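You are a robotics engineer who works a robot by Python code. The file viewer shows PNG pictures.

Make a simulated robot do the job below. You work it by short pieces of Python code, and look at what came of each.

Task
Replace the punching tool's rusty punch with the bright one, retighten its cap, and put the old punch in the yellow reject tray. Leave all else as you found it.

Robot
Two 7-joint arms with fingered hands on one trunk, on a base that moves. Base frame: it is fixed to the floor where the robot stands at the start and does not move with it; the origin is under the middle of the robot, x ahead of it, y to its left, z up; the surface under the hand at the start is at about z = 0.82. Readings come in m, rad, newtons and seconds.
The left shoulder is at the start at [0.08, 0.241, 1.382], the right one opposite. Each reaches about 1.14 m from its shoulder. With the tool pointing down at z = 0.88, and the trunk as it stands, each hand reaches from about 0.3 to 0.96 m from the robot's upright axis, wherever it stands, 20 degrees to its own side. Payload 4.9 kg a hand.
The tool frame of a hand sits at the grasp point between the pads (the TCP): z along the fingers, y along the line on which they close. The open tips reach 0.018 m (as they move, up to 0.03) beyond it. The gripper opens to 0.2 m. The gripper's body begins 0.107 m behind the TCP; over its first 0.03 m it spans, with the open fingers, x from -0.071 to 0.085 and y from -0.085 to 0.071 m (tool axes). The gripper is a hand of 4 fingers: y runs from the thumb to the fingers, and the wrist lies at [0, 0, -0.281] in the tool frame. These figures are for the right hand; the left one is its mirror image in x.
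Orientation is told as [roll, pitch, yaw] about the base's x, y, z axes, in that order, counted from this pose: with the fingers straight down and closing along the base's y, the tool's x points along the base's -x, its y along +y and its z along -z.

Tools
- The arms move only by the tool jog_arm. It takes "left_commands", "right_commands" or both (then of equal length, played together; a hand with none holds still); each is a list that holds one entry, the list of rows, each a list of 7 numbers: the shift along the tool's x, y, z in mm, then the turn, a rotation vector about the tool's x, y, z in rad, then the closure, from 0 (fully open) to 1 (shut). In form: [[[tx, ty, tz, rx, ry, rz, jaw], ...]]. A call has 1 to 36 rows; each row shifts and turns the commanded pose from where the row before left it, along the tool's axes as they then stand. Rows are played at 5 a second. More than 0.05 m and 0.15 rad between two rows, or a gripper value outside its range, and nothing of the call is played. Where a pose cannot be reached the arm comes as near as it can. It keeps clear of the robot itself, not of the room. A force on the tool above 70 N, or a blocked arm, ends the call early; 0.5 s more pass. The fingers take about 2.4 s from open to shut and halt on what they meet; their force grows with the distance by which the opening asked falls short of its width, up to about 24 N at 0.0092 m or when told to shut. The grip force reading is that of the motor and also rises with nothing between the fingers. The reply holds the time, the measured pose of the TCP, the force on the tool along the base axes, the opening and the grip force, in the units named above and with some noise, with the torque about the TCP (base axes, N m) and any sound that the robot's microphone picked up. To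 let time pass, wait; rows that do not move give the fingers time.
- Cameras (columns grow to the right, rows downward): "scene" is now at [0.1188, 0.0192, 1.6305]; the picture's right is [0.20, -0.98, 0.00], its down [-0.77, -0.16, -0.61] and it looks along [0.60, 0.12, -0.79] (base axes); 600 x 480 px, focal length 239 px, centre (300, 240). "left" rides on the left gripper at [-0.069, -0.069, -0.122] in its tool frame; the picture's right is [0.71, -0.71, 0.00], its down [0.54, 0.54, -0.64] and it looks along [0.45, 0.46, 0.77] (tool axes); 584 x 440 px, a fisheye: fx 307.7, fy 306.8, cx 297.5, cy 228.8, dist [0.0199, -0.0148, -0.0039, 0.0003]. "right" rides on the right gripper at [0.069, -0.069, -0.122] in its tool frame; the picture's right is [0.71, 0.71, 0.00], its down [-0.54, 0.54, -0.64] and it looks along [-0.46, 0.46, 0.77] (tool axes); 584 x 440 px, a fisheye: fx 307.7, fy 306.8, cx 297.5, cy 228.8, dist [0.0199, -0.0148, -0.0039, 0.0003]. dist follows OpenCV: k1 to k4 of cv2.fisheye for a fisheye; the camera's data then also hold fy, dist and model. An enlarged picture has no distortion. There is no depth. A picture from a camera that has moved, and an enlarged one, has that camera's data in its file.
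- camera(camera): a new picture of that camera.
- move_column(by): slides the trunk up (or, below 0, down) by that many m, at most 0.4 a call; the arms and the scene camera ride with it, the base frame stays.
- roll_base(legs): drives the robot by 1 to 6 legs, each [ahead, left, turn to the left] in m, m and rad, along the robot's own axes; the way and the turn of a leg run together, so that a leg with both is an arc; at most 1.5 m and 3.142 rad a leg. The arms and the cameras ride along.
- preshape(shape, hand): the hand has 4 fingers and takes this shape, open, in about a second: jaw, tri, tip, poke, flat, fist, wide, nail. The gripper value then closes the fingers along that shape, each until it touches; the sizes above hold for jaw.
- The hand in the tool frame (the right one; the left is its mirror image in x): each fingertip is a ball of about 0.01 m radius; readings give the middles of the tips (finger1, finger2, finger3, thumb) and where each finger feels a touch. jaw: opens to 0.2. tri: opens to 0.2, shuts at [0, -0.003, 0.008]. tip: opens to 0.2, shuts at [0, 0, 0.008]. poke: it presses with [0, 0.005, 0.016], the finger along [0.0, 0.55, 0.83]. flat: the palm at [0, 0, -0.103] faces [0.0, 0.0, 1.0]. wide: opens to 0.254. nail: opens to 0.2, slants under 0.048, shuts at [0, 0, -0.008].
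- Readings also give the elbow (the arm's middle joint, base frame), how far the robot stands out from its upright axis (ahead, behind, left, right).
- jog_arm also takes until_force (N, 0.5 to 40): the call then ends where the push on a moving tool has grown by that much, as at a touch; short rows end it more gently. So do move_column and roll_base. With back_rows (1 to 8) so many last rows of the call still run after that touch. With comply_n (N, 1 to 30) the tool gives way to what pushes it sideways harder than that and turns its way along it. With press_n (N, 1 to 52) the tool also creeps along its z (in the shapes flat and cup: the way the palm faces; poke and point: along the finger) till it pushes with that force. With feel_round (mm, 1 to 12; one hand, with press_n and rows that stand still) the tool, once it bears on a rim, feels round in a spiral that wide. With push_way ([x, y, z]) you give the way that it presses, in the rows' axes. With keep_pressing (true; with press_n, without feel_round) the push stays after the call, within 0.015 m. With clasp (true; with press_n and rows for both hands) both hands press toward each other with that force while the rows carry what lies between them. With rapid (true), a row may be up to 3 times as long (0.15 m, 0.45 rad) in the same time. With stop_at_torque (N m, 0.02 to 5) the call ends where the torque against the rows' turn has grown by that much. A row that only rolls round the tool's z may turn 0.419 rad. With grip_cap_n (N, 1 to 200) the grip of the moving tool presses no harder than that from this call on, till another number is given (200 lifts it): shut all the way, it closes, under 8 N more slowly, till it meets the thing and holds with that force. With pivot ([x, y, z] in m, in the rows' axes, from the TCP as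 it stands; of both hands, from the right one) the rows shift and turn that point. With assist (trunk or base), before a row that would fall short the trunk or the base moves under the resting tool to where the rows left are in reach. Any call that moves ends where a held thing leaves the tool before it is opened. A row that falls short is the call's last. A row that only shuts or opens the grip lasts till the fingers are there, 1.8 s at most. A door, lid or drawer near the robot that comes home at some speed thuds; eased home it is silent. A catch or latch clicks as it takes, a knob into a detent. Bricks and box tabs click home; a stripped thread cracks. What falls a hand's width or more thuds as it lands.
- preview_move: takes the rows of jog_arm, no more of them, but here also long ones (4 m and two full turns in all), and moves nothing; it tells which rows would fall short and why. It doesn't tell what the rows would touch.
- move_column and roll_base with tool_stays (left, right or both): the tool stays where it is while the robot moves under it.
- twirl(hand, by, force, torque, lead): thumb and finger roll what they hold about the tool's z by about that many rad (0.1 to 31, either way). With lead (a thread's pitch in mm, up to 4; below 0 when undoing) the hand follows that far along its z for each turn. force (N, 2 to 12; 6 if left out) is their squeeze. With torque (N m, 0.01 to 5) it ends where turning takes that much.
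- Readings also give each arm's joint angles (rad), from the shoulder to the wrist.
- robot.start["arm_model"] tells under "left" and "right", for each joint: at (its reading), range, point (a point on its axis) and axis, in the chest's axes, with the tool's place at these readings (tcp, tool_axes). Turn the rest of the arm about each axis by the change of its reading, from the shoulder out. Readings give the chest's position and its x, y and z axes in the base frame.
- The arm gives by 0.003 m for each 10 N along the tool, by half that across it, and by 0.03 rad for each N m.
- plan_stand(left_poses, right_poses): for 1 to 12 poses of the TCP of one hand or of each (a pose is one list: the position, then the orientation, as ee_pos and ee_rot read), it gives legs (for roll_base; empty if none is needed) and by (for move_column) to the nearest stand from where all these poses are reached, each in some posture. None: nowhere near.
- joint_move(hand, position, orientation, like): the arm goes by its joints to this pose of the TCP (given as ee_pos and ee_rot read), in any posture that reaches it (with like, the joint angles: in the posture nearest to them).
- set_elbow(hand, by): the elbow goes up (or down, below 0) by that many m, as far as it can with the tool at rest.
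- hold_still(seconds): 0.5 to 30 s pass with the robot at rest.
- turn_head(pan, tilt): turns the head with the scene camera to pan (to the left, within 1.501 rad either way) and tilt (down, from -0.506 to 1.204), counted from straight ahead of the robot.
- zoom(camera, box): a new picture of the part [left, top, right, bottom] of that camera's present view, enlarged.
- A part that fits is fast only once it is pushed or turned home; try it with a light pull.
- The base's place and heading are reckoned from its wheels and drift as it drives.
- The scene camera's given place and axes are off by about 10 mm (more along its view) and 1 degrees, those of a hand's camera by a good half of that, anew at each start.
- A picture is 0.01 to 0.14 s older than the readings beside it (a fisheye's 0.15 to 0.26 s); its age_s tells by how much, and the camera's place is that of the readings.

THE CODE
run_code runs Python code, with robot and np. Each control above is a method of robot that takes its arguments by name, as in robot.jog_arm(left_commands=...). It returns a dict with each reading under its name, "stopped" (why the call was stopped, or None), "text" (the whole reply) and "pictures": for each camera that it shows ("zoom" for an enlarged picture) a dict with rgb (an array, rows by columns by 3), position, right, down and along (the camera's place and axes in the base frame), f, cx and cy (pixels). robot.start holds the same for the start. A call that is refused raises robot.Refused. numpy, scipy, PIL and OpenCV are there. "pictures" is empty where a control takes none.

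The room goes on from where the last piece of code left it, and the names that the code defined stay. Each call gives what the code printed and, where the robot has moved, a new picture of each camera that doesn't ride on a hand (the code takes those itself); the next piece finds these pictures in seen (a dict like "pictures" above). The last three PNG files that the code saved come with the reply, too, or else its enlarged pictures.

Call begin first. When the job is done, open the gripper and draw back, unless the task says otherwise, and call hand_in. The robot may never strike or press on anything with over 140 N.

Request:
begin()

```text
The code runs in /workdir/runs/start0.
clock: 0.0
left_ee_pos: [0.4094, 0.4228, 1.0547]
left_ee_rot: [-0.002, 0.002, 0.001]
left_contact_force: [-0.8, 0.2, -0.5]
left_moment: [0.01, -0.04, -0.03]
left_grip_width: 0.2
left_grip_force: 0.1
left_shape: jaw
left_fingertips: [[-0.11, 0.0006, 0.0077], [0.0004, 0.11, 0.0075], [0.1097, 0.0004, 0.0083], [-0.0002, -0.1097, 0.0076]]
left_joint angles: [-1.501, -1.07, 1.677, 2.442, 1.302, -2.011, 2.285]
left_elbow: [0.0955, 0.6374, 1.1723]
right_ee_pos: [0.5877, -0.0055, 1.136]
right_ee_rot: [-0.002, 0.003, -0.001]
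right_contact_force: [0.0, -0.3, 1.3]
right_moment: [-0.01, 0.01, -0.01]
right_grip_width: 0.1999
right_grip_force: 0.0
right_shape: jaw
right_fingertips: [[0.1096, -0.0001, 0.008], [0.0003, 0.109, 0.0085], [-0.1085, 0.0001, 0.0081], [-0.0001, -0.1098, 0.008]]
right_joint angles: [0.407, 1.239, -1.21, 1.939, 1.363, -2.012, -0.147]
right_elbow: [0.4877, -0.3718, 1.2525]
trunk travel left (down, up): [-0.4, 0.44]
robot x, y, heading: [-0.0012, 0.0022, 0.001]
stands out: [0.708, 0.3, 0.732, 0.453]
chest position: [0.0048, 0.0022, 1.3818]
chest axes: [[1.0, 0.0, -0.0036], [0.0, 1.0, -0.0016], [0.0036, 0.0016, 1.0]]
head pan, tilt: [0.197, 0.906]
at 0 s; pictures: scene
```

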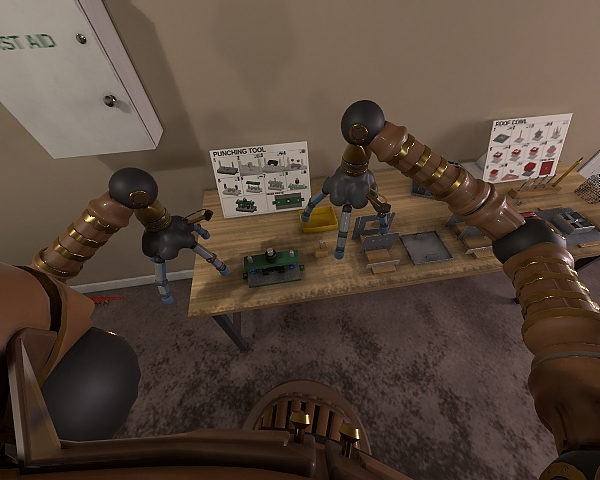

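```python
from PIL import Image
import json
def save(p,name):
    Image.fromarray(p['rgb']).save(name)
r=robot.zoom(camera='scene',box=[205,135,315,225]); print(r['text']); save(r['pictures']['zoom'],'a.png')
r=robot.zoom(camera='scene',box=[235,220,335,300]); save(r['pictures']['zoom'],'b.png')
r=robot.zoom(camera='scene',box=[290,180,430,290]); save(r['pictures']['zoom'],'c.png')
print({k:v for k,v in r['pictures']['zoom'].items() if k!='rgb'})
print(robot.start.keys())
print(robot.start['arm_model'])
```

```text
5.33 times; it has an f, cx and cy of its own
{'position': array([0.1188, 0.0192, 1.6305]), 'right': array([ 1.963e-01, -9.805e-01,  9.000e-04]), 'down': array([-0.7741, -0.1555, -0.6137]), 'along': array([ 0.6019,  0.1198, -0.7895]), 'f': 1022.4, 'cx': 42.9, 'cy': 261.4, 'age_s': 0.018}
dict_keys(['stopped', 'text', 'clock', 'left_ee_pos', 'left_ee_rot', 'left_contact_force', 'left_moment', 'left_grip_width', 'left_grip_force', 'left_shape', 'left_fingertips', 'left_joint angles', 'left_elbow', 'right_ee_pos', 'right_ee_rot', 'right_contact_force', 'right_moment', 'right_grip_width', 'right_grip_force', 'right_shape', 'right_fingertips', 'right_joint angles', 'right_elbow', 'trunk travel left (down, up)', 'robot x, y, heading', 'stands out', 'chest position', 'chest axes', 'head pan, tilt', 'pictures', 'arm_model'])
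{'left': {'at': [-1.50098, -1.07006, 1.67761, 2.44206, 1.30271, -2.01114, 2.28411], 'range': [[-1.8675, 1.8675], [-1.15192, 2.16421], [-2.56563, 2.56563], [0.03491, 2.56563], [-2.86234, 2.86234], [-2.00713, 2.00713], [-3.00197, 3.00197]], 'point': [[0.0746, 0.2385, 0.1111], [0.075, 0.2387, 0.0008], [0.067, 0.3562, -0.0634], [0.0893, 0.6354, -0.2093], [0.2091, 0.5842, -0.1623], [0.4004, 0.4178, -0.0419], [0.4008, 0.418, -0.1119]], 'axis': [[-0.0036, -0.0016, 1.0], [-0.9976, -0.0697, -0.0037], [0.0594, -0.8759, 0.4788], [0.1428, -0.4673, -0.8725], [-0.6816, 0.5928, -0.429], [-0.6542, -0.7563, -0.0057], [-0.006, -0.0023, 1.0]], 'slides': [False, False, False, False, False, False, False], 'tcp': [0.4021, 0.4185, -0.3226], 'tool_axes': [[-1.0, -0.0002, -0.006], [-0.0002, 1.0, 0.0023], [0.006, 0.0023, -1.0]]}, 'right': {'at': [0.40614, 1.23866, -1.21021, 1.93871, 1.36258, -2.01271, -0.14696], 'range': [[-1.8675, 1.8675], [-1.15192, 2.16421], [-2.56563, 2.56563], [0.03491, 2.56563], [-2.86234, 2.86234], [-2.00713, 2.00713], [-3.00197, 3.00197]], 'point': [[0.0746, -0.2434, 0.1103], [0.075, -0.2432, 0.0], [0.1917, -0.2932, -0.0434], [0.4835, -0.3763, -0.1307], [0.5413, -0.2606, -0.0814], [0.5776, -0.0098, 0.0395], [0.5781, -0.0097, -0.0305]], 'axis': [[0.0036, 0.0016, -1.0], [-0.395, -0.9187, -0.0029], [0.8696, -0.3729, -0.3236], [0.1377, -0.4461, 0.8843], [0.1296, 0.8933, 0.4304], [0.9892, -0.1463, 0.0059], [0.0063, 0.0021, -1.0]], 'slides': [False, False, False, False, False, False, False], 'tcp': [0.5794, -0.0092, -0.2412], 'tool_axes': [[-1.0, -0.0001, -0.0063], [-0.0001, 1.0, 0.0021], [0.0063, 0.0021, -1.0]]}}
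at 0 s; pictures: a.png, b.png, c.png
```

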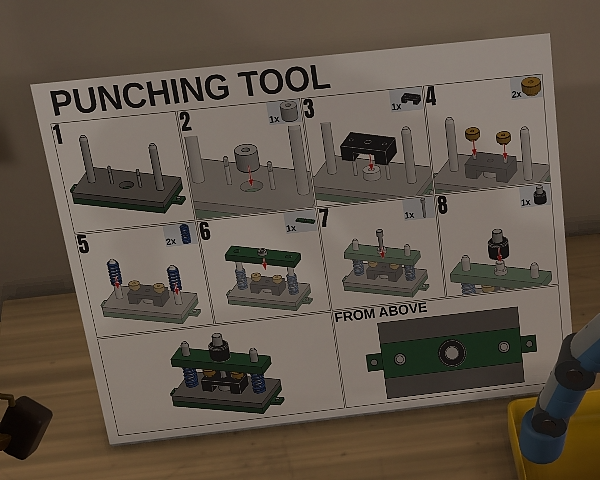

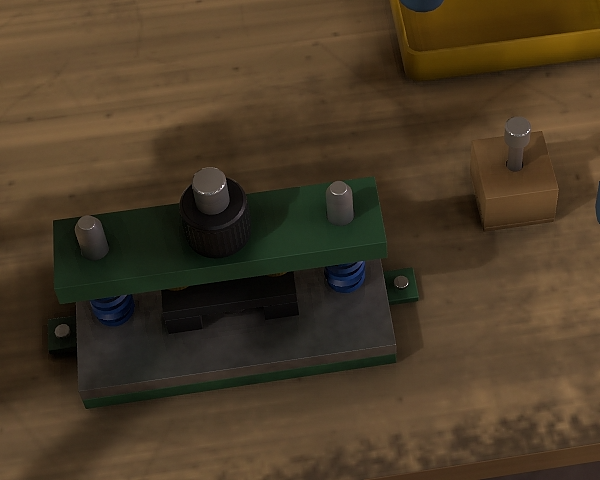

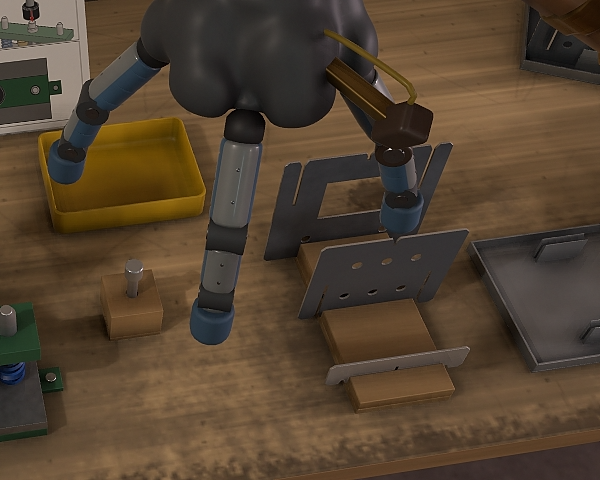

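```python
r=robot.zoom(camera='scene',box=[262,165,312,200]); save(r['pictures']['zoom'],'a.png')
r=robot.camera(camera='left'); save(r['pictures']['left'],'b.png'); print({k:v for k,v in r['pictures']['left'].items() if k!='rgb'})
r=robot.camera(camera='right'); save(r['pictures']['right'],'c.png'); print({k:v for k,v in r['pictures']['right'].items() if k!='rgb'})
```

```text
{'position': array([0.4797, 0.3531, 1.176 ]), 'right': array([-0.707 , -0.7073,  0.0011]), 'down': array([-0.5411,  0.5419,  0.6431]), 'along': array([-0.4555,  0.454 , -0.7658]), 'f': 307.7, 'cx': 297.5, 'cy': 228.8, 'fy': 306.8, 'dist': array([ 0.0199, -0.0148, -0.0039,  0.0003]), 'model': 'fisheye', 'age_s': 0.216}
{'position': array([ 0.5188, -0.0738,  1.2591]), 'right': array([-0.7072,  0.707 ,  0.0012]), 'down': array([0.5426, 0.5416, 0.6421]), 'along': array([ 0.4533,  0.4547, -0.7666]), 'f': 307.7, 'cx': 297.5, 'cy': 228.8, 'fy': 306.8, 'dist': array([ 0.0199, -0.0148, -0.0039,  0.0003]), 'model': 'fisheye', 'age_s': 0.215}
at 0 s; pictures: a.png, b.png, c.png
```

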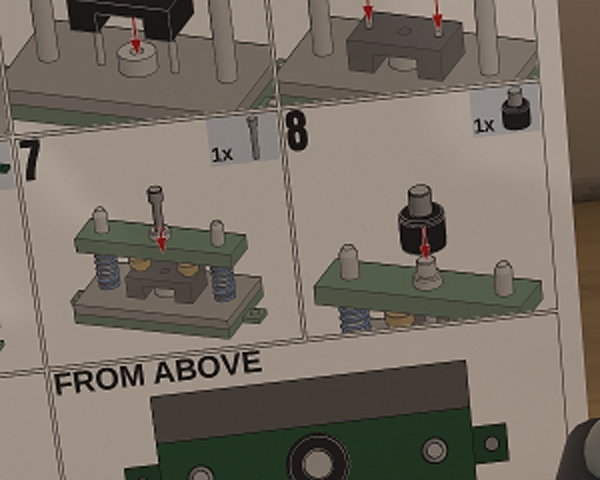

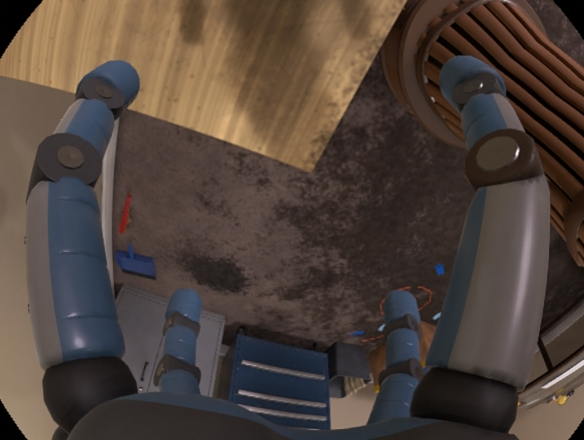

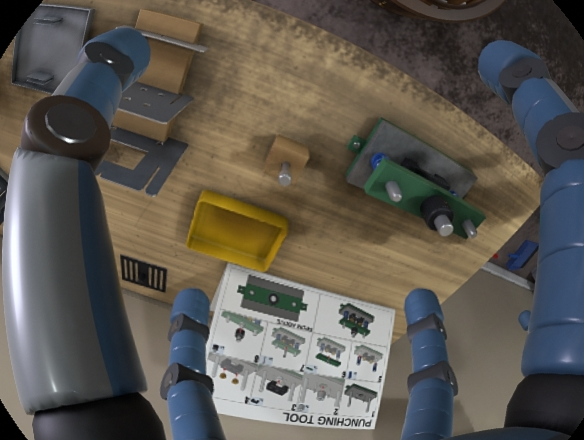

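```python
import cv2
from scipy.spatial.transform import Rotation as Rot
def ray(p,u,v):
    if p.get('model')=='fisheye':
        K=np.array([[p['f'],0,p['cx']],[0,p['fy'],p['cy']],[0,0,1.]])
        x,y=cv2.fisheye.undistortPoints(np.array([[[u,v]]],float),K,np.array(p['dist']))[0,0]
    else:
        x=(u-p['cx'])/p['f']; y=(v-p['cy'])/p.get('fy',p['f'])
    d=x*np.array(p['right'])+y*np.array(p['down'])+np.array(p['along'])
    return np.array(p['position']),d/np.linalg.norm(d)
def proj(p,X):
    d=np.array(X)-p['position']; c=np.array([d@p['right'],d@p['down'],d@p['along']])
    if p.get('model')=='fisheye':
        th=np.arctan2(np.hypot(c[0],c[1]),c[2]); k=p['dist']
        td=th*(1+k[0]*th**2+k[1]*th**4+k[2]*th**6+k[3]*th**8); n=np.hypot(c[0],c[1])+1e-12
        return np.array([p['cx']+p['f']*td*c[0]/n,p['cy']+p['fy']*td*c[1]/n])
    return np.array([p['cx']+p['f']*c[0]/c[2],p['cy']+p.get('fy',p['f'])*c[1]/c[2]])
def onz(p,u,v,z):
    o,d=ray(p,u,v); return o+d*(z-o[2])/d[2]
def tri(*obs):
    A=np.zeros((3,3));b=np.zeros(3);rs=[]
    for p,u,v in obs:
        o,d=ray(p,u,v);M=np.eye(3)-np.outer(d,d);A+=M;b+=M@o;rs.append((o,M))
    X=np.linalg.solve(A,b)
    return X,[round(float(np.linalg.norm(M@(X-o))),4) for o,M in rs]
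np.set_printoptions(precision=4,suppress=True)
def zoom(cam,box,name):
    p=robot.zoom(camera=cam,box=[int(b) for b in box])['pictures']['zoom']; save(p,name); return p
def cam(c,name):
    p=robot.camera(camera=c)['pictures'][c]; save(p,name); return p
S1=robot.zoom(camera='scene',box=[235,220,335,300])['pictures']['zoom']
R1=zoom('right',[335,110,505,250],'a.png')
R2=zoom('right',[175,125,335,280],'b.png')
print({k:v for k,v in R1.items() if k!='rgb'},R1['rgb'].shape)
```

```text
{'position': array([ 0.5188, -0.0738,  1.2591]), 'right': array([-0.7072,  0.707 ,  0.0012]), 'down': array([0.5426, 0.5416, 0.6421]), 'along': array([ 0.4533,  0.4547, -0.7666]), 'f': 806.9, 'cx': -99.0, 'cy': 454.9, 'age_s': 0.215} (584, 584, 3)
at 0 s; pictures: a.png, b.png
```

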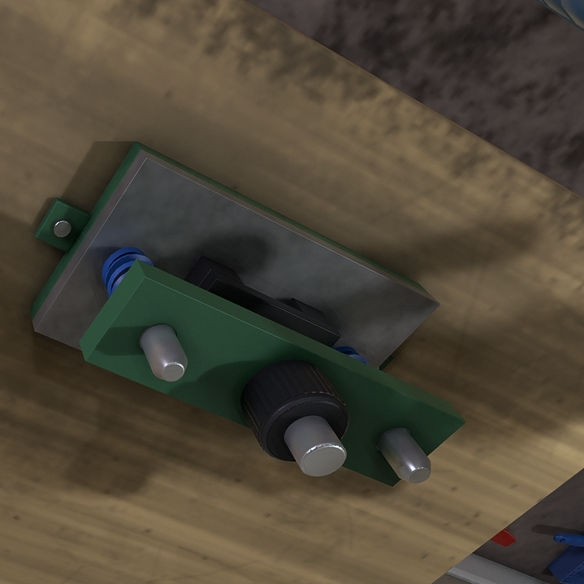

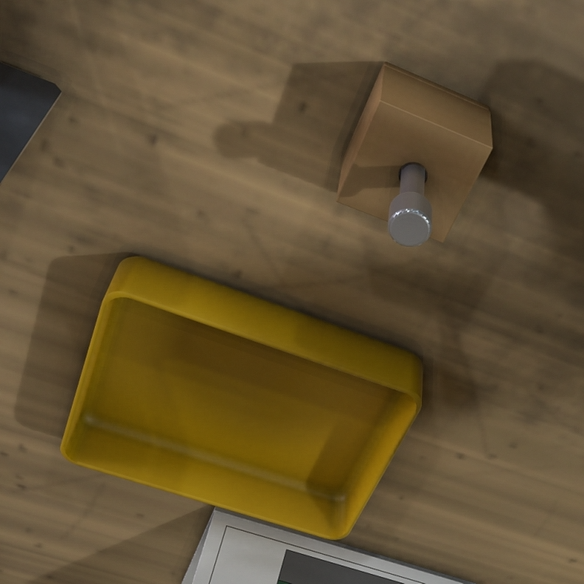

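```python
print('cap top',tri((S1,209,180),(R1,322,459)))
print('post R',tri((S1,339,188),(R1,174,371)))
print('post L',tri((S1,86,222),(R1,420,474)))
print('screw R',tri((S1,401,282),(R1,62,228)))
print('punch',tri((S1,518,126),(R2,410,227)))
print('plate near R',tri((S1,386,237),(R1,148,280)))
print('plate near L',tri((S1,56,289),(R1,465,420)))
print('block near R',tri((S1,558,189),(R2,383,101)))
print('block near L',tri((S1,485,198),(R2,492,148)))
print('block near R bottom',tri((S1,555,221),(R2,385,63)))
for uv in [(113,293),(420,392),(345,540),(62,455)]: print(onz(R2,*uv,0.85))
```

```text
cap top (array([0.5459, 0.2059, 0.9971]), [0.0038, 0.0038])
post R (array([0.5695, 0.1397, 0.9752]), [0.004, 0.004])
post L (array([0.5204, 0.2714, 0.9744]), [0.0039, 0.0039])
screw R (array([0.5824, 0.1069, 0.8647]), [0.0045, 0.0045])
punch (array([0.6621, 0.049 , 0.9372]), [0.0038, 0.0038])
plate near R (array([0.5568, 0.1105, 0.9522]), [0.0036, 0.0036])
plate near L (array([0.4908, 0.2838, 0.9481]), [0.0044, 0.0044])
block near R (array([0.6486, 0.02  , 0.8975]), [0.0045, 0.0045])
block near L (array([0.6342, 0.0633, 0.8952]), [0.004, 0.004])
block near R bottom (array([0.6496, 0.0191, 0.8608]), [0.0051, 0.0051])
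[0.8314 0.0109 0.85  ]
[0.7724 0.157  0.85  ]
[0.8848 0.2042 0.85  ]
[0.9416 0.0506 0.85  ]
at 0 s; pictures: none, as the robot has not moved
```

```python
R0=np.diag([-1.,1,-1])
ST={'r':robot.start}
def Rm(rpy): return Rot.from_euler('xyz',rpy).as_matrix()@R0
def upd(r):
    if 'left_ee_pos' in r and 'right_ee_pos' in r: ST['r']=r
    else:
        d=dict(ST['r']); d.update(r); ST['r']=d
    return r
def pose(h,r=None):
    r=r or ST['r']; return np.array(r[h+'_ee_pos']),Rm(r[h+'_ee_rot'])
GR={'left':0.,'right':0.}
def brief(r,h):
    print(h,'t',r.get('clock'),'stop',r['stopped'],'pos',r[h+'_ee_pos'],'rot',r[h+'_ee_rot'],'F',r[h+'_contact_force'],'M',r[h+'_moment'],'w',r[h+'_grip_width'],'gf',r[h+'_grip_force'],'q',r[h+'_joint angles'])
def rows_to(h,P,rpy=None,g=None,step=0.03,astep=0.12,start=None):
    p,R=start if start is not None else pose(h)
    Rt=R if rpy is None else Rm(rpy)
    P=p if P is None else np.array(P,float)
    rv=Rot.from_matrix(R.T@Rt).as_rotvec()
    n=int(max(1,np.ceil(np.linalg.norm(P-p)/step),np.ceil(np.linalg.norm(rv)/astep)))
    g=GR[h] if g is None else g
    rows=[];Rc=R.copy();dR=Rot.from_rotvec(rv/n).as_matrix()
    for i in range(n):
        t=Rc.T@(P-p)/n*1000
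        rows.append([float(x) for x in [*t,*(rv/n),g]]);Rc=Rc@dR
    return rows
def jog(h,rows,**kw):
    r=upd(robot.jog_arm(**{h+'_commands':[rows]},**kw)); GR[h]=rows[-1][6]; return r
def go(h,P,rpy=None,g=None,step=0.03,astep=0.12,v=True,**kw):
    rows=rows_to(h,P,rpy,g,step,astep)
    for i in range(0,len(rows),36):
        r=jog(h,rows[i:i+36],**kw)
        if r['stopped']: break
    if v: brief(r,h)
    return r
def prev(h,P,rpy=None,**k):
    print(robot.preview_move(**{h+'_commands':[rows_to(h,P,rpy,**k)]})['text'])
r=upd(robot.move_column(by=0.2,tool_stays='both')); print(r['text'])
```

```text
clock: 3.6
left_ee_pos: [0.4095, 0.423, 1.0548]
left_ee_rot: [-0.002, 0.002, 0.001]
left_contact_force: [0.2, 0.2, -0.5]
left_moment: [-0.01, -0.01, 0.01]
left_grip_width: 0.2
left_grip_force: 0.0
left_shape: jaw
left_fingertips: [[-0.11, 0.0006, 0.0077], [0.0004, 0.11, 0.0075], [0.1097, 0.0004, 0.0083], [-0.0002, -0.1097, 0.0076]]
left_joint angles: [-1.319, -0.941, 1.196, 2.255, 0.862, -1.712, 2.073]
left_elbow: [0.0292, 0.5945, 1.3054]
right_ee_pos: [0.5883, -0.0053, 1.1357]
right_ee_rot: [-0.002, 0.003, -0.001]
right_contact_force: [0.4, 0.1, -0.4]
right_moment: [0.01, 0.03, 0.01]
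right_grip_width: 0.1999
right_grip_force: 0.1
right_shape: jaw
right_fingertips: [[0.1096, -0.0001, 0.008], [0.0003, 0.109, 0.0085], [-0.1085, 0.0001, 0.0081], [-0.0001, -0.1098, 0.008]]
right_joint angles: [0.501, 1.023, -1.499, 1.868, 1.056, -1.784, -0.281]
right_elbow: [0.4369, -0.3916, 1.3492]
trunk travel left (down, up): [-0.6, 0.24]
robot x, y, heading: [-0.0012, 0.0022, 0.001]
stands out: [0.708, 0.3, 0.686, 0.465]
chest position: [0.0044, 0.0025, 1.5812]
chest axes: [[1.0, 0.0, -0.0033], [0.0, 1.0, -0.0015], [0.0033, 0.0015, 1.0]]
head pan, tilt: [0.197, 0.906]
at 4 s; pictures: scene
```

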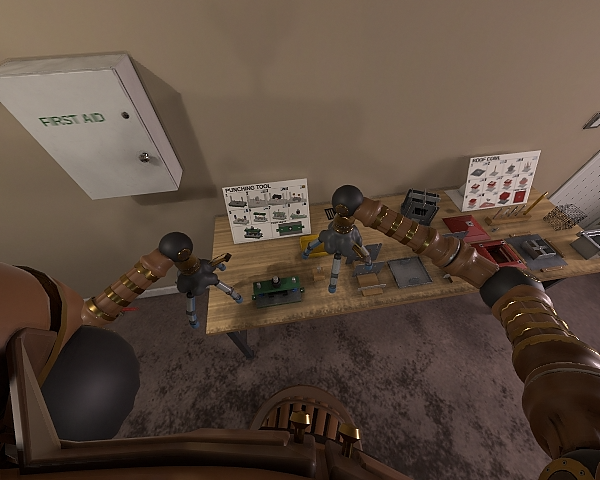

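```python
VIEWS={'left':[],'right':[]}
def snap(h,name=None):
    r=upd(robot.hold_still(seconds=0.5))
    p=robot.camera(camera=h)['pictures'][h]
    p['tcp'],p['R']=pose(h,r); p['hand']=h
    VIEWS[h].append(p)
    if name: save(p,name)
    return p
go('left',[0.38,0.52,1.15],[0,0,0])
snap('right')
for i,(P,y) in enumerate([([0.58,0.10,1.10],0.0),([0.60,0.08,1.10],0.8),([0.55,0.12,1.14],1.5),([0.62,0.12,1.12],-0.7)]):
    r=go('right',P,[0,0,y])
    snap('right',f'v{i}.png')
```

```text
left t 5.7 stop None pos [0.3771, 0.5158, 1.1511] rot [0.002, -0.002, -0.002] F [0.8, 1.3, -0.4] M [-0.01, 0.01, 0.0] w 0.2 gf 0.0 q [-1.194, -1.031, 1.431, 2.304, 1.068, -1.827, 1.897]
right t 8.2 stop None pos [0.5788, 0.0992, 1.1001] rot [0.0, 0.0, 0.001] F [1.0, 0.0, -0.1] M [0.02, 0.0, -0.01] w 0.1999 gf 0.2 q [0.271, 1.042, -1.522, 1.702, 1.047, -1.674, -0.182]
right t 10.4 stop None pos [0.5984, 0.0792, 1.1011] rot [-0.003, 0.0, 0.801] F [-0.5, 0.7, -0.7] M [-0.02, -0.01, 0.05] w 0.1999 gf 0.0 q [0.298, 1.157, -1.618, 1.677, 1.148, -1.571, -0.981]
right t 12.5 stop None pos [0.5514, 0.119, 1.1401] rot [-0.003, 0.001, 1.504] F [-0.6, 0.1, 0.3] M [-0.02, -0.07, 0.07] w 0.1999 gf 0.1 q [0.227, 1.251, -1.642, 1.775, 1.236, -1.567, -1.513]
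right t 17.1 stop None pos [0.619, 0.1225, 1.1195] rot [-0.005, 0.004, -0.698] F [0.3, 0.4, 0.0] M [0.0, -0.01, -0.02] w 0.1999 gf 0.1 q [0.171, 1.026, -1.375, 1.559, 1.019, -1.731, 0.414]
at 18 s; pictures: scene, v1.png, v2.png, v3.png
```

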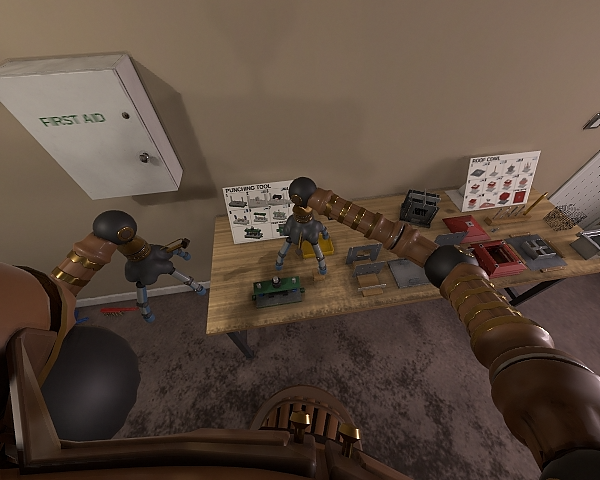

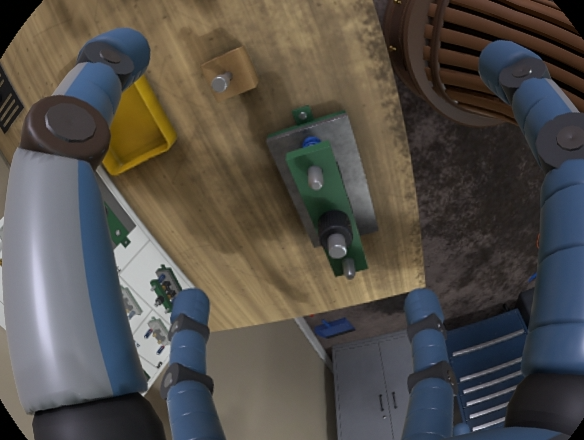

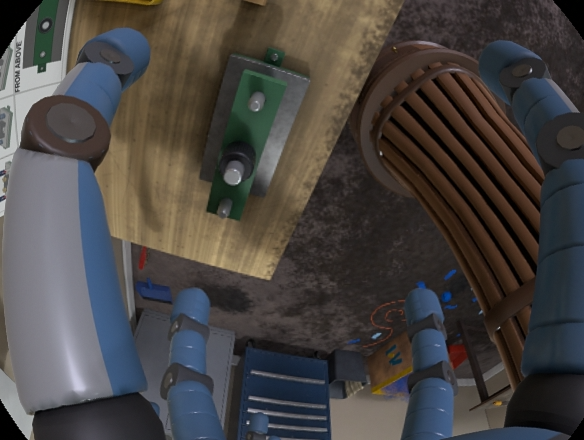

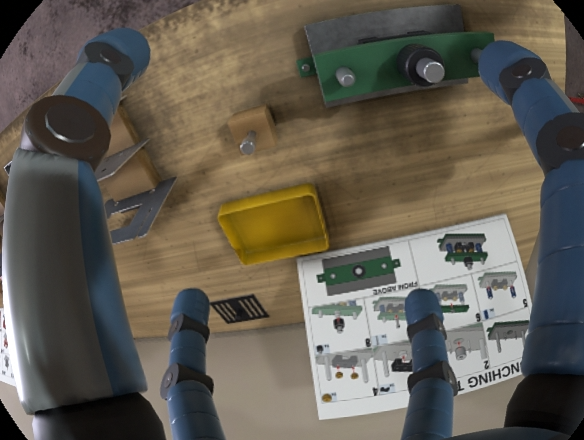

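```python
V=VIEWS['right']
print('cap top',tri((V[0],444,225),(V[2],337,246),(V[3],233,174),(V[4],433,72)))
print('screw',tri((V[0],354,146),(V[2],302,115),(V[3],274,56),(V[4],306,68)))
print('punch',tri((V[0],285,179),(V[2],217,84),(V[4],245,150)))
for p in V:
    Rc=np.array([p['right'],p['down'],p['along']]).T
    print(p['R'].T@(p['position']-p['tcp']), (p['R'].T@Rc).T.ravel())
def undist_plane(p,z,x0,x1,y0,y1,res=0.001):
    xs=np.arange(x1,x0,-res); ys=np.arange(y1,y0,-res)
    X,Y=np.meshgrid(xs,ys,indexing='ij')
    uv=projN(p,np.stack([X,Y,np.full_like(X,z)],-1).reshape(-1,3)).reshape(X.shape+(2,)).astype(np.float32)
    return cv2.remap(p['rgb'],uv[...,0],uv[...,1],cv2.INTER_CUBIC)
def projN(p,X):
    d=np.array(X)-p['position']; c=np.stack([d@p['right'],d@p['down'],d@p['along']],-1)
    if p.get('model')=='fisheye':
        n=np.hypot(c[:,0],c[:,1])+1e-12; th=np.arctan2(n,c[:,2]); k=p['dist']
        td=th*(1+k[0]*th**2+k[1]*th**4+k[2]*th**6+k[3]*th**8)
        return np.stack([p['cx']+p['f']*td*c[:,0]/n,p['cy']+p['fy']*td*c[:,1]/n],-1)
    return np.stack([p['cx']+p['f']*c[:,0]/c[:,2],p['cy']+p.get('fy',p['f'])*c[:,1]/c[:,2]],-1)
ims=[undist_plane(p,0.82,0.42,0.92,-0.1,0.4) for p in V]
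Image.fromarray(np.vstack([np.hstack(ims[:3]),np.hstack(ims[3:]+[ims[0]*0])])).save('a.png')
```

```text
cap top (array([0.5519, 0.2388, 0.9533]), [0.005, 0.0033, 0.0096, 0.0066])
screw (array([0.5951, 0.1238, 0.8175]), [0.0062, 0.0038, 0.011, 0.008])
punch (array([0.6846, 0.0622, 0.8957]), [0.0048, 0.0057, 0.0019])
[ 0.0696 -0.0685 -0.1226] [ 0.7078  0.7064 -0.0005 -0.5408  0.5415 -0.6436 -0.4543  0.4559  0.7652]
[ 0.07   -0.0705 -0.1215] [ 0.7058  0.7084 -0.0013 -0.5426  0.5395 -0.6439 -0.4556  0.4551  0.7651]
[ 0.0671 -0.0684 -0.1223] [ 0.7084  0.7058 -0.0009 -0.5422  0.5434 -0.641  -0.452   0.4546  0.7675]
[ 0.0682 -0.0671 -0.1227] [ 0.7066  0.7076 -0.0009 -0.5428  0.5411 -0.6424 -0.4541  0.4545  0.7664]
[ 0.07   -0.0705 -0.1211] [ 0.7077  0.7064 -0.0001 -0.5417  0.5427 -0.642  -0.4536  0.4544  0.7667]
at 18 s; pictures: a.png
```

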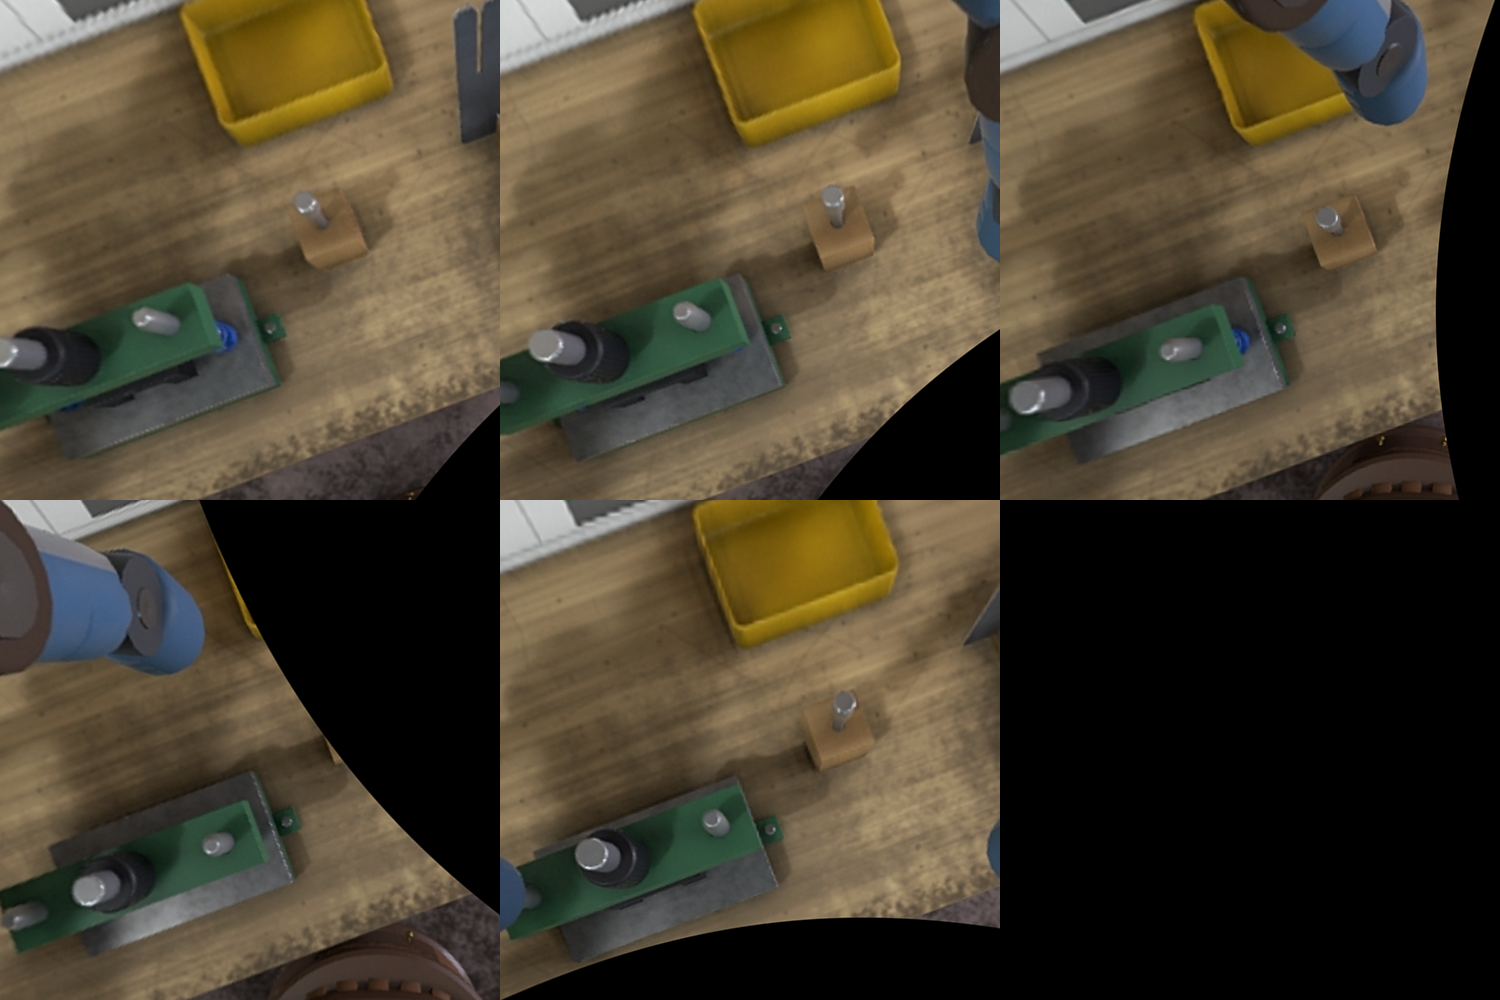

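```python
from scipy.optimize import least_squares
for p in V: print(p['position']-(p['tcp']+p['R']@np.array([0.069,-0.069,-0.122])))
def corr(p,c):
    q=dict(p); Rc=np.array([p['right'],p['down'],p['along']]).T
    U,_,Vt=np.linalg.svd(Rc); Rc=U@Vt
    q['position']=np.array(p['position'])+Rc@c[:3]
    Rn=Rc@Rot.from_rotvec(c[3:6]).as_matrix()
    q['right'],q['down'],q['along']=Rn.T
    return q
def raysN(p,uv):
    uv=np.array(uv,float).reshape(-1,1,2)
    if p.get('model')=='fisheye':
        K=np.array([[p['f'],0,p['cx']],[0,p['fy'],p['cy']],[0,0,1.]])
        xy=cv2.fisheye.undistortPoints(uv,K,np.array(p['dist']))[:,0]
    else: xy=(uv[:,0]-[p['cx'],p['cy']])/p['f']
    d=xy[:,:1]*p['right']+xy[:,1:]*p['down']+p['along']
    return d/np.linalg.norm(d,axis=1,keepdims=True)
BOX=(0.42,1.0,-0.15,0.5)
def matches(Vs,z=0.82,box=BOX,res=0.001):
    sift=cv2.SIFT_create(contrastThreshold=0.008)
    F=[]
    for p in Vs:
        im=cv2.cvtColor(undist_plane(p,z,*box,res),cv2.COLOR_RGB2GRAY)
        k,d=sift.detectAndCompute(im,None)
        pts=np.array([kk.pt for kk in k]); X=np.stack([box[1]-pts[:,1]*res,box[3]-pts[:,0]*res,np.full(len(pts),z)],-1)
        F.append((X,projN(p,X),d))
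    M=[]
    for i in range(len(Vs)):
        for j in range(i+1,len(Vs)):
            ms=cv2.BFMatcher().knnMatch(F[i][2],F[j][2],k=2)
            a=np.array([(m.queryIdx,m.trainIdx) for m,n in ms if m.distance<0.75*n.distance and np.linalg.norm(F[i][0][m.queryIdx]-F[j][0][m.trainIdx])<0.02]).reshape(-1,2)
            if len(a)<8: continue
            H,inl=cv2.estimateAffine2D(F[i][0][a[:,0],:2]*1000,F[j][0][a[:,1],:2]*1000,ransacReprojThreshold=1.5)
            a=a[inl.ravel()>0]
            if len(a)>=8: M.append((i,j,F[i][1][a[:,0]],F[j][1][a[:,1]]))
    return M
def calib(Vs,M,zfix=None):
    def f(x):
        Q=[corr(p,x[:6]) for p in Vs]; out=[]
        z=x[6] if zfix is None else zfix
        for i,j,a,b in M:
            da=raysN(Q[i],a); X=Q[i]['position']+da*((z-Q[i]['position'][2])/da[:,2:])
            out.append((projN(Q[j],X)-b).ravel())
        out.append(x[:3]/0.006*1); out.append(x[3:6]/0.012*1)
        return np.concatenate(out)
    s=least_squares(f,np.r_[np.zeros(6),0.82],loss='soft_l1',f_scale=0.5,x_scale=0.01)
    return s
M=matches(V); print([(i,j,len(a)) for i,j,a,b in M])
s=calib(V,M); print(s.x,np.sqrt(np.mean(s.fun**2)),np.median(abs(s.fun)))
CAL={'right':s.x[:6]}
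Q=[corr(p,CAL['right']) for p in V]
print('cap top',tri((Q[0],444,225),(Q[2],337,246),(Q[3],233,174),(Q[4],433,72)))
print('screw',tri((Q[0],354,146),(Q[2],302,115),(Q[3],274,56),(Q[4],306,68)))
print('punch',tri((Q[0],285,179),(Q[2],217,84),(Q[4],245,150)))
```

```text
[-0.0006  0.0005  0.0006]
[-0.001  -0.0015 -0.0005]
[0.0009 0.0018 0.0003]
[-0.0019  0.001   0.0007]
[-0.0017 -0.0005 -0.0009]
[(0, 1, 556), (0, 2, 353), (0, 3, 270), (0, 4, 464), (1, 2, 437), (1, 3, 286), (1, 4, 436), (2, 3, 296), (2, 4, 287), (3, 4, 74)]
[-0.0067 -0.0358  0.0587 -0.0007  0.0116 -0.0184  0.7658] 0.574971266284031 0.37840113463272473
cap top (array([0.556 , 0.2298, 0.9033]), [0.0005, 0.0013, 0.0013, 0.0029])
screw (array([0.599 , 0.1234, 0.7728]), [0.0023, 0.001, 0.0012, 0.0015])
punch (array([0.6852, 0.0636, 0.8498]), [0.0024, 0.0006, 0.0018])
at 18 s; pictures: none, as the robot has not moved
```

```python
A=[];B=[]
for i in range(4):
    r=upd(robot.hold_still(seconds=0.5)); p=robot.camera(camera='right')
    print(r['right_ee_pos'],r['right_ee_rot'],p['pictures']['right']['position'],p['pictures']['right']['along'],p['pictures']['right']['right'])
print(p['text'])
for i,(P,rpy) in enumerate([([0.58,0.08,1.10],[0.35,0,0.0]),([0.62,0.08,1.10],[0,-0.3,0.3]),([0.60,0.12,1.10],[0,0.3,0.3]),([0.60,0.14,1.12],[-0.25,0,0.0])]):
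    prev('right',P,rpy)
    r=go('right',P,rpy)
    snap('right',f'v{i}.png')
```

```text
[0.6191, 0.1224, 1.1198] [-0.003, 0.004, -0.693] [0.5207 0.1129 1.2414] [ 0.6355  0.0603 -0.7698] [-0.0936  0.9956  0.0008]
[0.6191, 0.1224, 1.1198] [-0.003, 0.004, -0.693] [0.5208 0.1129 1.2414] [ 0.6354  0.0602 -0.7698] [-0.0936  0.9956  0.0007]
[0.6191, 0.1224, 1.1198] [-0.003, 0.004, -0.693] [0.5208 0.1129 1.2414] [ 0.6354  0.0603 -0.7698] [-0.0936  0.9956  0.0007]
[0.6191, 0.1224, 1.1198] [-0.003, 0.004, -0.693] [0.5208 0.1129 1.2414] [ 0.6354  0.0603 -0.7698] [-0.0936  0.9956  0.0008]
taken
every row is in reach
right fingertips at the last pose, as now bent (base frame): [[0.471, 0.081, 1.091], [0.58, 0.184, 1.129], [0.689, 0.081, 1.092], [0.58, -0.022, 1.054]]
right t 21.5 stop None pos [0.5795, 0.0783, 1.0985] rot [0.35, -0.004, -0.003] F [0.4, 0.1, 0.5] M [-0.01, -0.01, 0.01] w 0.1999 gf 0.1 q [0.557, 0.927, -1.553, 1.85, 1.058, -1.419, -0.339]
every row is in reach
right fingertips at the last pose, as now bent (base frame): [[0.523, 0.05, 1.061], [0.591, 0.185, 1.094], [0.722, 0.112, 1.125], [0.655, -0.024, 1.093]]
right t 23.5 stop None pos [0.6209, 0.0807, 1.1008] rot [0.002, -0.298, 0.302] F [0.0, 0.7, -0.9] M [-0.02, 0.01, -0.03] w 0.1999 gf 0.1 q [0.394, 1.1, -1.676, 1.852, 0.813, -1.489, -0.393]
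every row is in reach
right fingertips at the last pose, as now bent (base frame): [[0.498, 0.088, 1.124], [0.566, 0.223, 1.092], [0.697, 0.149, 1.06], [0.63, 0.014, 1.092]]
right t 25.6 stop None pos [0.599, 0.1194, 1.0995] rot [0.002, 0.299, 0.3] F [-0.4, 0.1, 0.0] M [0.02, 0.01, 0.0] w 0.1999 gf 0.1 q [0.075, 1.133, -1.456, 1.293, 1.351, -1.735, -0.656]
every row is in reach
right fingertips at the last pose, as now bent (base frame): [[0.491, 0.137, 1.113], [0.6, 0.242, 1.086], [0.709, 0.137, 1.112], [0.6, 0.03, 1.14]]
right t 27.5 stop None pos [0.5997, 0.1392, 1.1206] rot [-0.248, -0.004, -0.005] F [-1.2, -0.5, 0.0] M [0.0, 0.02, 0.04] w 0.1999 gf 0.0 q [-0.003, 1.194, -1.538, 1.421, 1.152, -1.787, -0.148]
at 28 s; pictures: scene, v1.png, v2.png, v3.png
```

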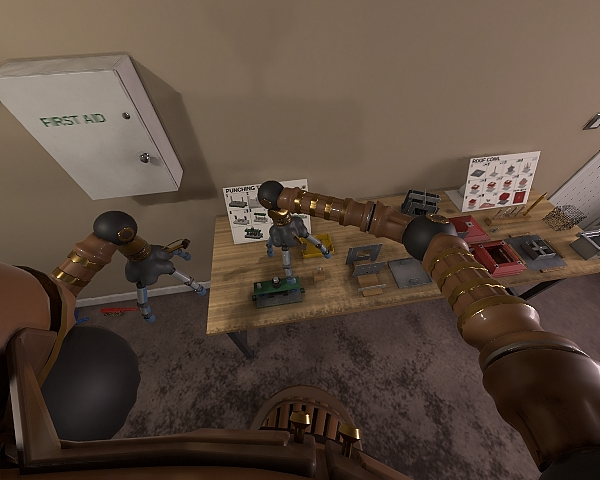

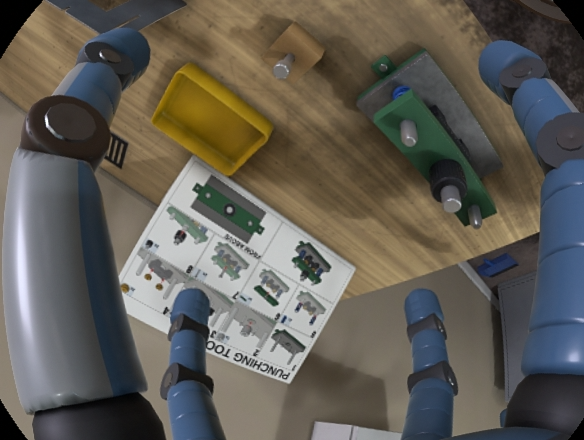

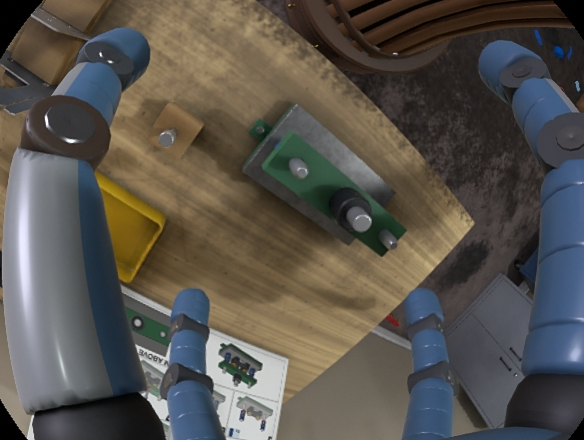

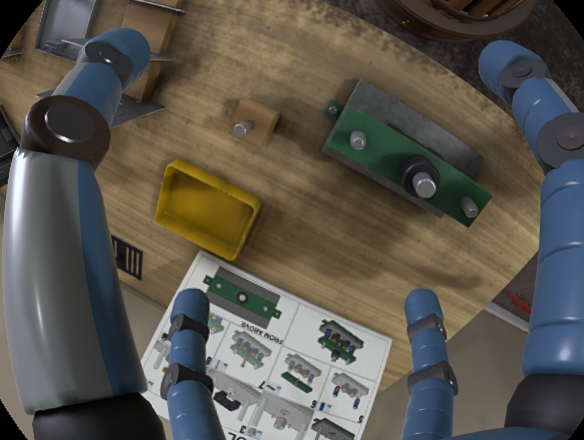

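```python
V=VIEWS['right']
for p in V: print(p['position']-(p['tcp']+p['R']@np.array([0.069,-0.069,-0.122])))
M=matches(V); M=[(i,j,a[::max(1,len(a)//80)],b[::max(1,len(a)//80)]) for i,j,a,b in M]
s=calib(V,M); print(s.x,np.sqrt(np.mean(s.fun**2)),np.median(abs(s.fun)))
MOUNT={}
Rc=np.mean([p['R'].T@np.array([p['right'],p['down'],p['along']]).T for p in V],0); U,_,Vt=np.linalg.svd(Rc); MOUNT['right']=(np.array([0.069,-0.069,-0.122]),U@Vt)
def fromtcp(p):
    q=dict(p); t,Rc=MOUNT[p['hand']]; q['position']=p['tcp']+p['R']@t; q['right'],q['down'],q['along']=(p['R']@Rc).T; return q
V2=[fromtcp(p) for p in V]
s2=calib(V2,M); print(s2.x,np.sqrt(np.mean(s2.fun**2)),np.median(abs(s2.fun)))
for VV,ss in((V,s),(V2,s2)):
    Q=[corr(p,ss.x[:6]) for p in VV]
    print('cap top',tri((Q[0],444,225),(Q[2],337,246),(Q[3],233,174),(Q[4],433,72),(Q[6],452,202),(Q[7],362,219),(Q[8],425,187)))
    print('screw',tri((Q[0],354,146),(Q[2],302,115),(Q[3],274,56),(Q[4],306,68),(Q[6],382,66),(Q[7],260,129),(Q[8],332,108)))
    print('punch',tri((Q[0],285,179),(Q[2],217,84),(Q[4],245,150),(Q[6],280,72),(Q[7],165,139),(Q[8],239,130)))
```

```text
[-0.0006  0.0005  0.0006]
[-0.001  -0.0015 -0.0005]
[0.0009 0.0018 0.0003]
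[-0.0019  0.001   0.0007]
[-0.0017 -0.0005 -0.0009]
[-0.0012  0.0003  0.0002]
[-0.0008  0.      0.0003]
[-0.0011  0.0007 -0.0001]
[0.0005 0.0008 0.0006]
[-0.0082  0.0005  0.0154  0.0018  0.0098 -0.0111  0.8191] 0.634673250977811 0.4384237515237501
[-0.0094 -0.0022  0.0146 -0.0042  0.0086 -0.0075  0.8173] 0.6098546378131438 0.4230688858061171
cap top (array([0.5575, 0.2299, 0.9603]), [0.0015, 0.0019, 0.0011, 0.0016, 0.0015, 0.0022, 0.0022])
screw (array([0.5993, 0.1228, 0.8267]), [0.0032, 0.0004, 0.0005, 0.0016, 0.0012, 0.0011, 0.0014])
punch (array([0.6864, 0.0633, 0.9028]), [0.0018, 0.001, 0.0022, 0.0007, 0.0003, 0.0014])
cap top (array([0.5591, 0.2293, 0.9592]), [0.0018, 0.0018, 0.0011, 0.0022, 0.002, 0.0025, 0.0005])
screw (array([0.6008, 0.1219, 0.826 ]), [0.0033, 0.0012, 0.0006, 0.0022, 0.0009, 0.0013, 0.0028])
punch (array([0.6872, 0.0614, 0.9026]), [0.0019, 0.0006, 0.0024, 0.0015, 0.0003, 0.0016])
at 28 s; pictures: none, as the robot has not moved
```

```python
def tweak(p,e):
    q=dict(p); dR=Rot.from_rotvec(e[3:]).as_matrix()
    q['position']=p['tcp']+e[:3]+dR@(p['position']-p['tcp'])
    for k in('right','down','along'): q[k]=dR@p[k]
    return q
def mid(p):
    a=fromtcp(p); q=dict(p)
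    for k in('position','right','down','along'): q[k]=(a[k]+p[k])/2
    return q
def ba(Vs,M,zprior=(0.82,0.004),sp=0.0006,sr=0.002):
    n=len(Vs)
    def f(x):
        Q=[corr(tweak(p,x[7+6*i:13+6*i]),x[:6]) for i,p in enumerate(Vs)]; out=[]; z=x[6]
        for i,j,a,b in M:
            da=raysN(Q[i],a); X=Q[i]['position']+da*((z-Q[i]['position'][2])/da[:,2:])
            e=(projN(Q[j],X)-b).ravel()/0.5
            out.append(np.sign(e)*np.sqrt(2*(np.sqrt(1+e*e)-1)))
        out.append(x[:3]/0.005); out.append(x[3:6]/0.01); out.append([(z-zprior[0])/zprior[1]])
        out.append((x[7:].reshape(-1,6)/np.array([sp]*3+[sr]*3)).ravel())
        return np.concatenate(out)
    s=least_squares(f,np.r_[np.zeros(6),0.82,np.zeros(6*n)],x_scale=0.001,max_nfev=15)
    x=s.x; Q=[corr(tweak(p,x[7+6*i:13+6*i]),x[:6]) for i,p in enumerate(Vs)]
    sd=np.sqrt(np.diag(np.linalg.inv(s.jac.T@s.jac)))
    print(x[:7],'sd',sd[:7],'med',np.median(abs(s.fun))*0.5); print('view rms',np.sqrt((x[7:].reshape(-1,6)**2).mean(0)))
    return x,Q
M2=[(i,j,a[::3],b[::3]) for i,j,a,b in M]
for VV in (V,V2):
    x,Q=ba(VV,M2)
    print('cap top',tri((Q[0],444,225),(Q[2],337,246),(Q[3],233,174),(Q[4],433,72),(Q[6],452,202),(Q[7],362,219),(Q[8],425,187)))
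    print('screw',tri((Q[0],354,146),(Q[2],302,115),(Q[3],274,56),(Q[4],306,68),(Q[6],382,66),(Q[7],260,129),(Q[8],332,108)))
    print('punch',tri((Q[0],285,179),(Q[2],217,84),(Q[4],245,150),(Q[6],280,72),(Q[7],165,139),(Q[8],239,130)))
```

```text
[-0.0083 -0.0008  0.0127 -0.0025  0.0094 -0.0081  0.8176] sd [0.0005 0.0008 0.0012 0.001  0.0021 0.0023 0.0015] med 0.1457187671117076
view rms [0.0004 0.0005 0.0005 0.0011 0.0008 0.0013]
cap top (array([0.557 , 0.2309, 0.9595]), [0.0017, 0.0014, 0.0006, 0.0022, 0.0016, 0.0024, 0.0012])
screw (array([0.5989, 0.1228, 0.8256]), [0.0029, 0.0004, 0.0003, 0.0018, 0.0011, 0.0011, 0.0022])
punch (array([0.6863, 0.0621, 0.9026]), [0.0024, 0.0014, 0.0025, 0.0009, 0.0003, 0.0014])
[-0.0092 -0.0006  0.0126 -0.0029  0.0077 -0.0057  0.8176] sd [0.0005 0.0008 0.0012 0.001  0.0021 0.0023 0.0015] med 0.14445934442277739
view rms [0.0004 0.0004 0.0003 0.0013 0.0009 0.0009]
cap top (array([0.559 , 0.2306, 0.9595]), [0.0017, 0.0015, 0.0006, 0.0023, 0.0016, 0.0024, 0.001])
screw (array([0.6007, 0.1222, 0.8255]), [0.0029, 0.0004, 0.0003, 0.0018, 0.0011, 0.0011, 0.0023])
punch (array([0.6878, 0.0612, 0.9026]), [0.0024, 0.0014, 0.0025, 0.0009, 0.0003, 0.0015])
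at 28 s; pictures: none, as the robot has not moved
```

```python
x,Q=ba([mid(p) for p in V],M2); CAL['right']=x[:6]
def fix(p,h=None):
    h=h or p['hand']; q=dict(p); q['hand']=h
    if 'tcp' not in q: q['tcp'],q['R']=pose(h)
    return corr(mid(q),CAL[h])
def zat(h,X,half,name=None):
    p=fix(robot.camera(camera=h)['pictures'][h],h); u,v=proj(p,X)
    u=min(max(u,half),584-half); v=min(max(v,half),440-half)
    z=robot.zoom(camera=h,box=[int(u-half),int(v-half),int(u+half),int(v+half)])['pictures']['zoom']
    if name: save(z,name)
    return fix(z,h)
r=go('right',[0.687,0.062,1.02],[0,0,0])
snap('right','a.png')
Z1=zat('right',[0.687,0.062,0.875],45,'b.png')
Z2=zat('right',[0.565,0.21,0.90],100,'c.png')
```

```text
[-0.0088 -0.0007  0.0126 -0.0027  0.0085 -0.0069  0.8176] sd [0.0005 0.0008 0.0012 0.001  0.0021 0.0023 0.0015] med 0.1435200826461729
view rms [0.0003 0.0003 0.0003 0.001  0.0008 0.0009]
right t 29.6 stop None pos [0.6875, 0.0624, 1.0208] rot [-0.004, 0.008, 0.007] F [-0.1, 0.0, 0.2] M [-0.02, -0.03, 0.0] w 0.1999 gf 0.0 q [0.225, 1.073, -1.559, 1.314, 1.089, -1.464, -0.464]
at 30 s; pictures: scene, a.png, b.png, c.png
```

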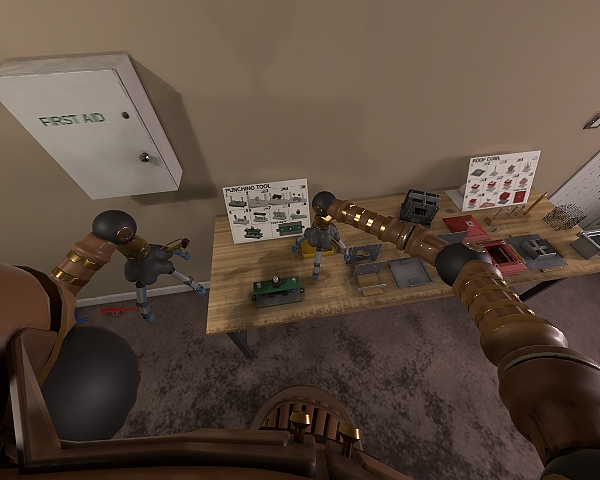

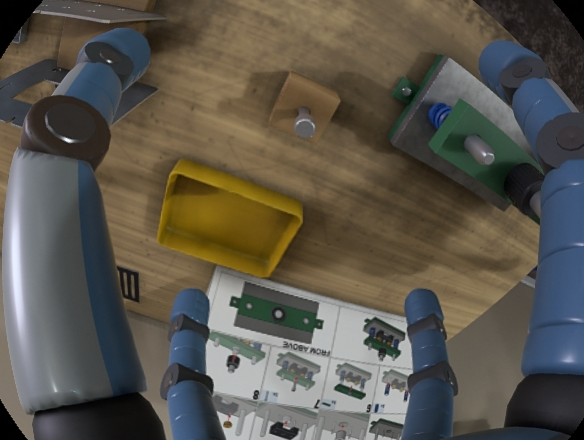

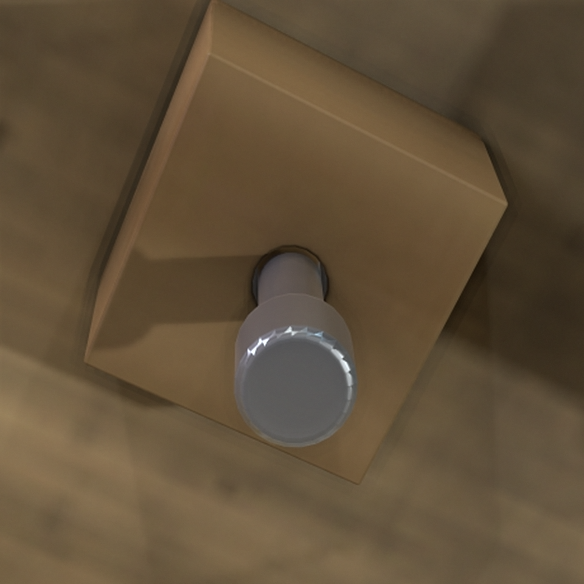

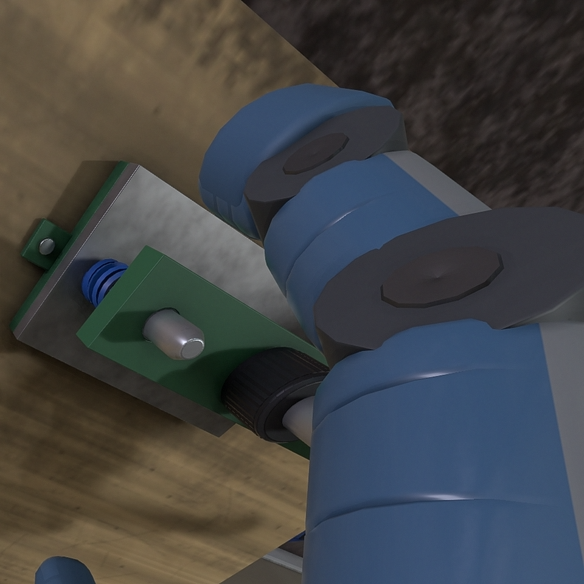

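```python
r=go('right',[0.687,0.062,1.0],[0,0,1.2])
snap('right')
Z3=zat('right',[0.687,0.062,0.88],50,'a.png')
r=go('right',[0.66,0.03,1.02],[0,0,-0.5])
r=go('right',[0.60,0.0,0.99],[0,0,-0.3])
snap('right','c.png')
Z4=zat('right',[0.687,0.062,0.87],50,'b.png')
```

```text
right t 32.5 stop None pos [0.6865, 0.0605, 0.9984] rot [-0.004, -0.001, 1.2] F [-0.7, 0.2, -0.4] M [0.0, -0.06, 0.01] w 0.1999 gf 0.1 q [0.222, 1.148, -1.714, 1.297, 1.185, -1.326, -1.616]
right t 36.3 stop None pos [0.6616, 0.0287, 1.0193] rot [-0.004, -0.003, -0.505] F [-0.3, 0.0, -0.6] M [-0.01, -0.03, -0.03] w 0.1999 gf 0.0 q [0.344, 0.991, -1.538, 1.468, 0.988, -1.541, 0.058]
right t 37.4 stop None pos [0.5973, 0.0018, 0.9899] rot [0.005, -0.004, -0.293] F [0.1, 0.7, 0.0] M [-0.03, 0.01, 0.02] w 0.1999 gf 0.0 q [0.492, 0.949, -1.689, 1.651, 0.935, -1.515, -0.065]
at 38 s; pictures: scene, a.png, c.png, b.png
```

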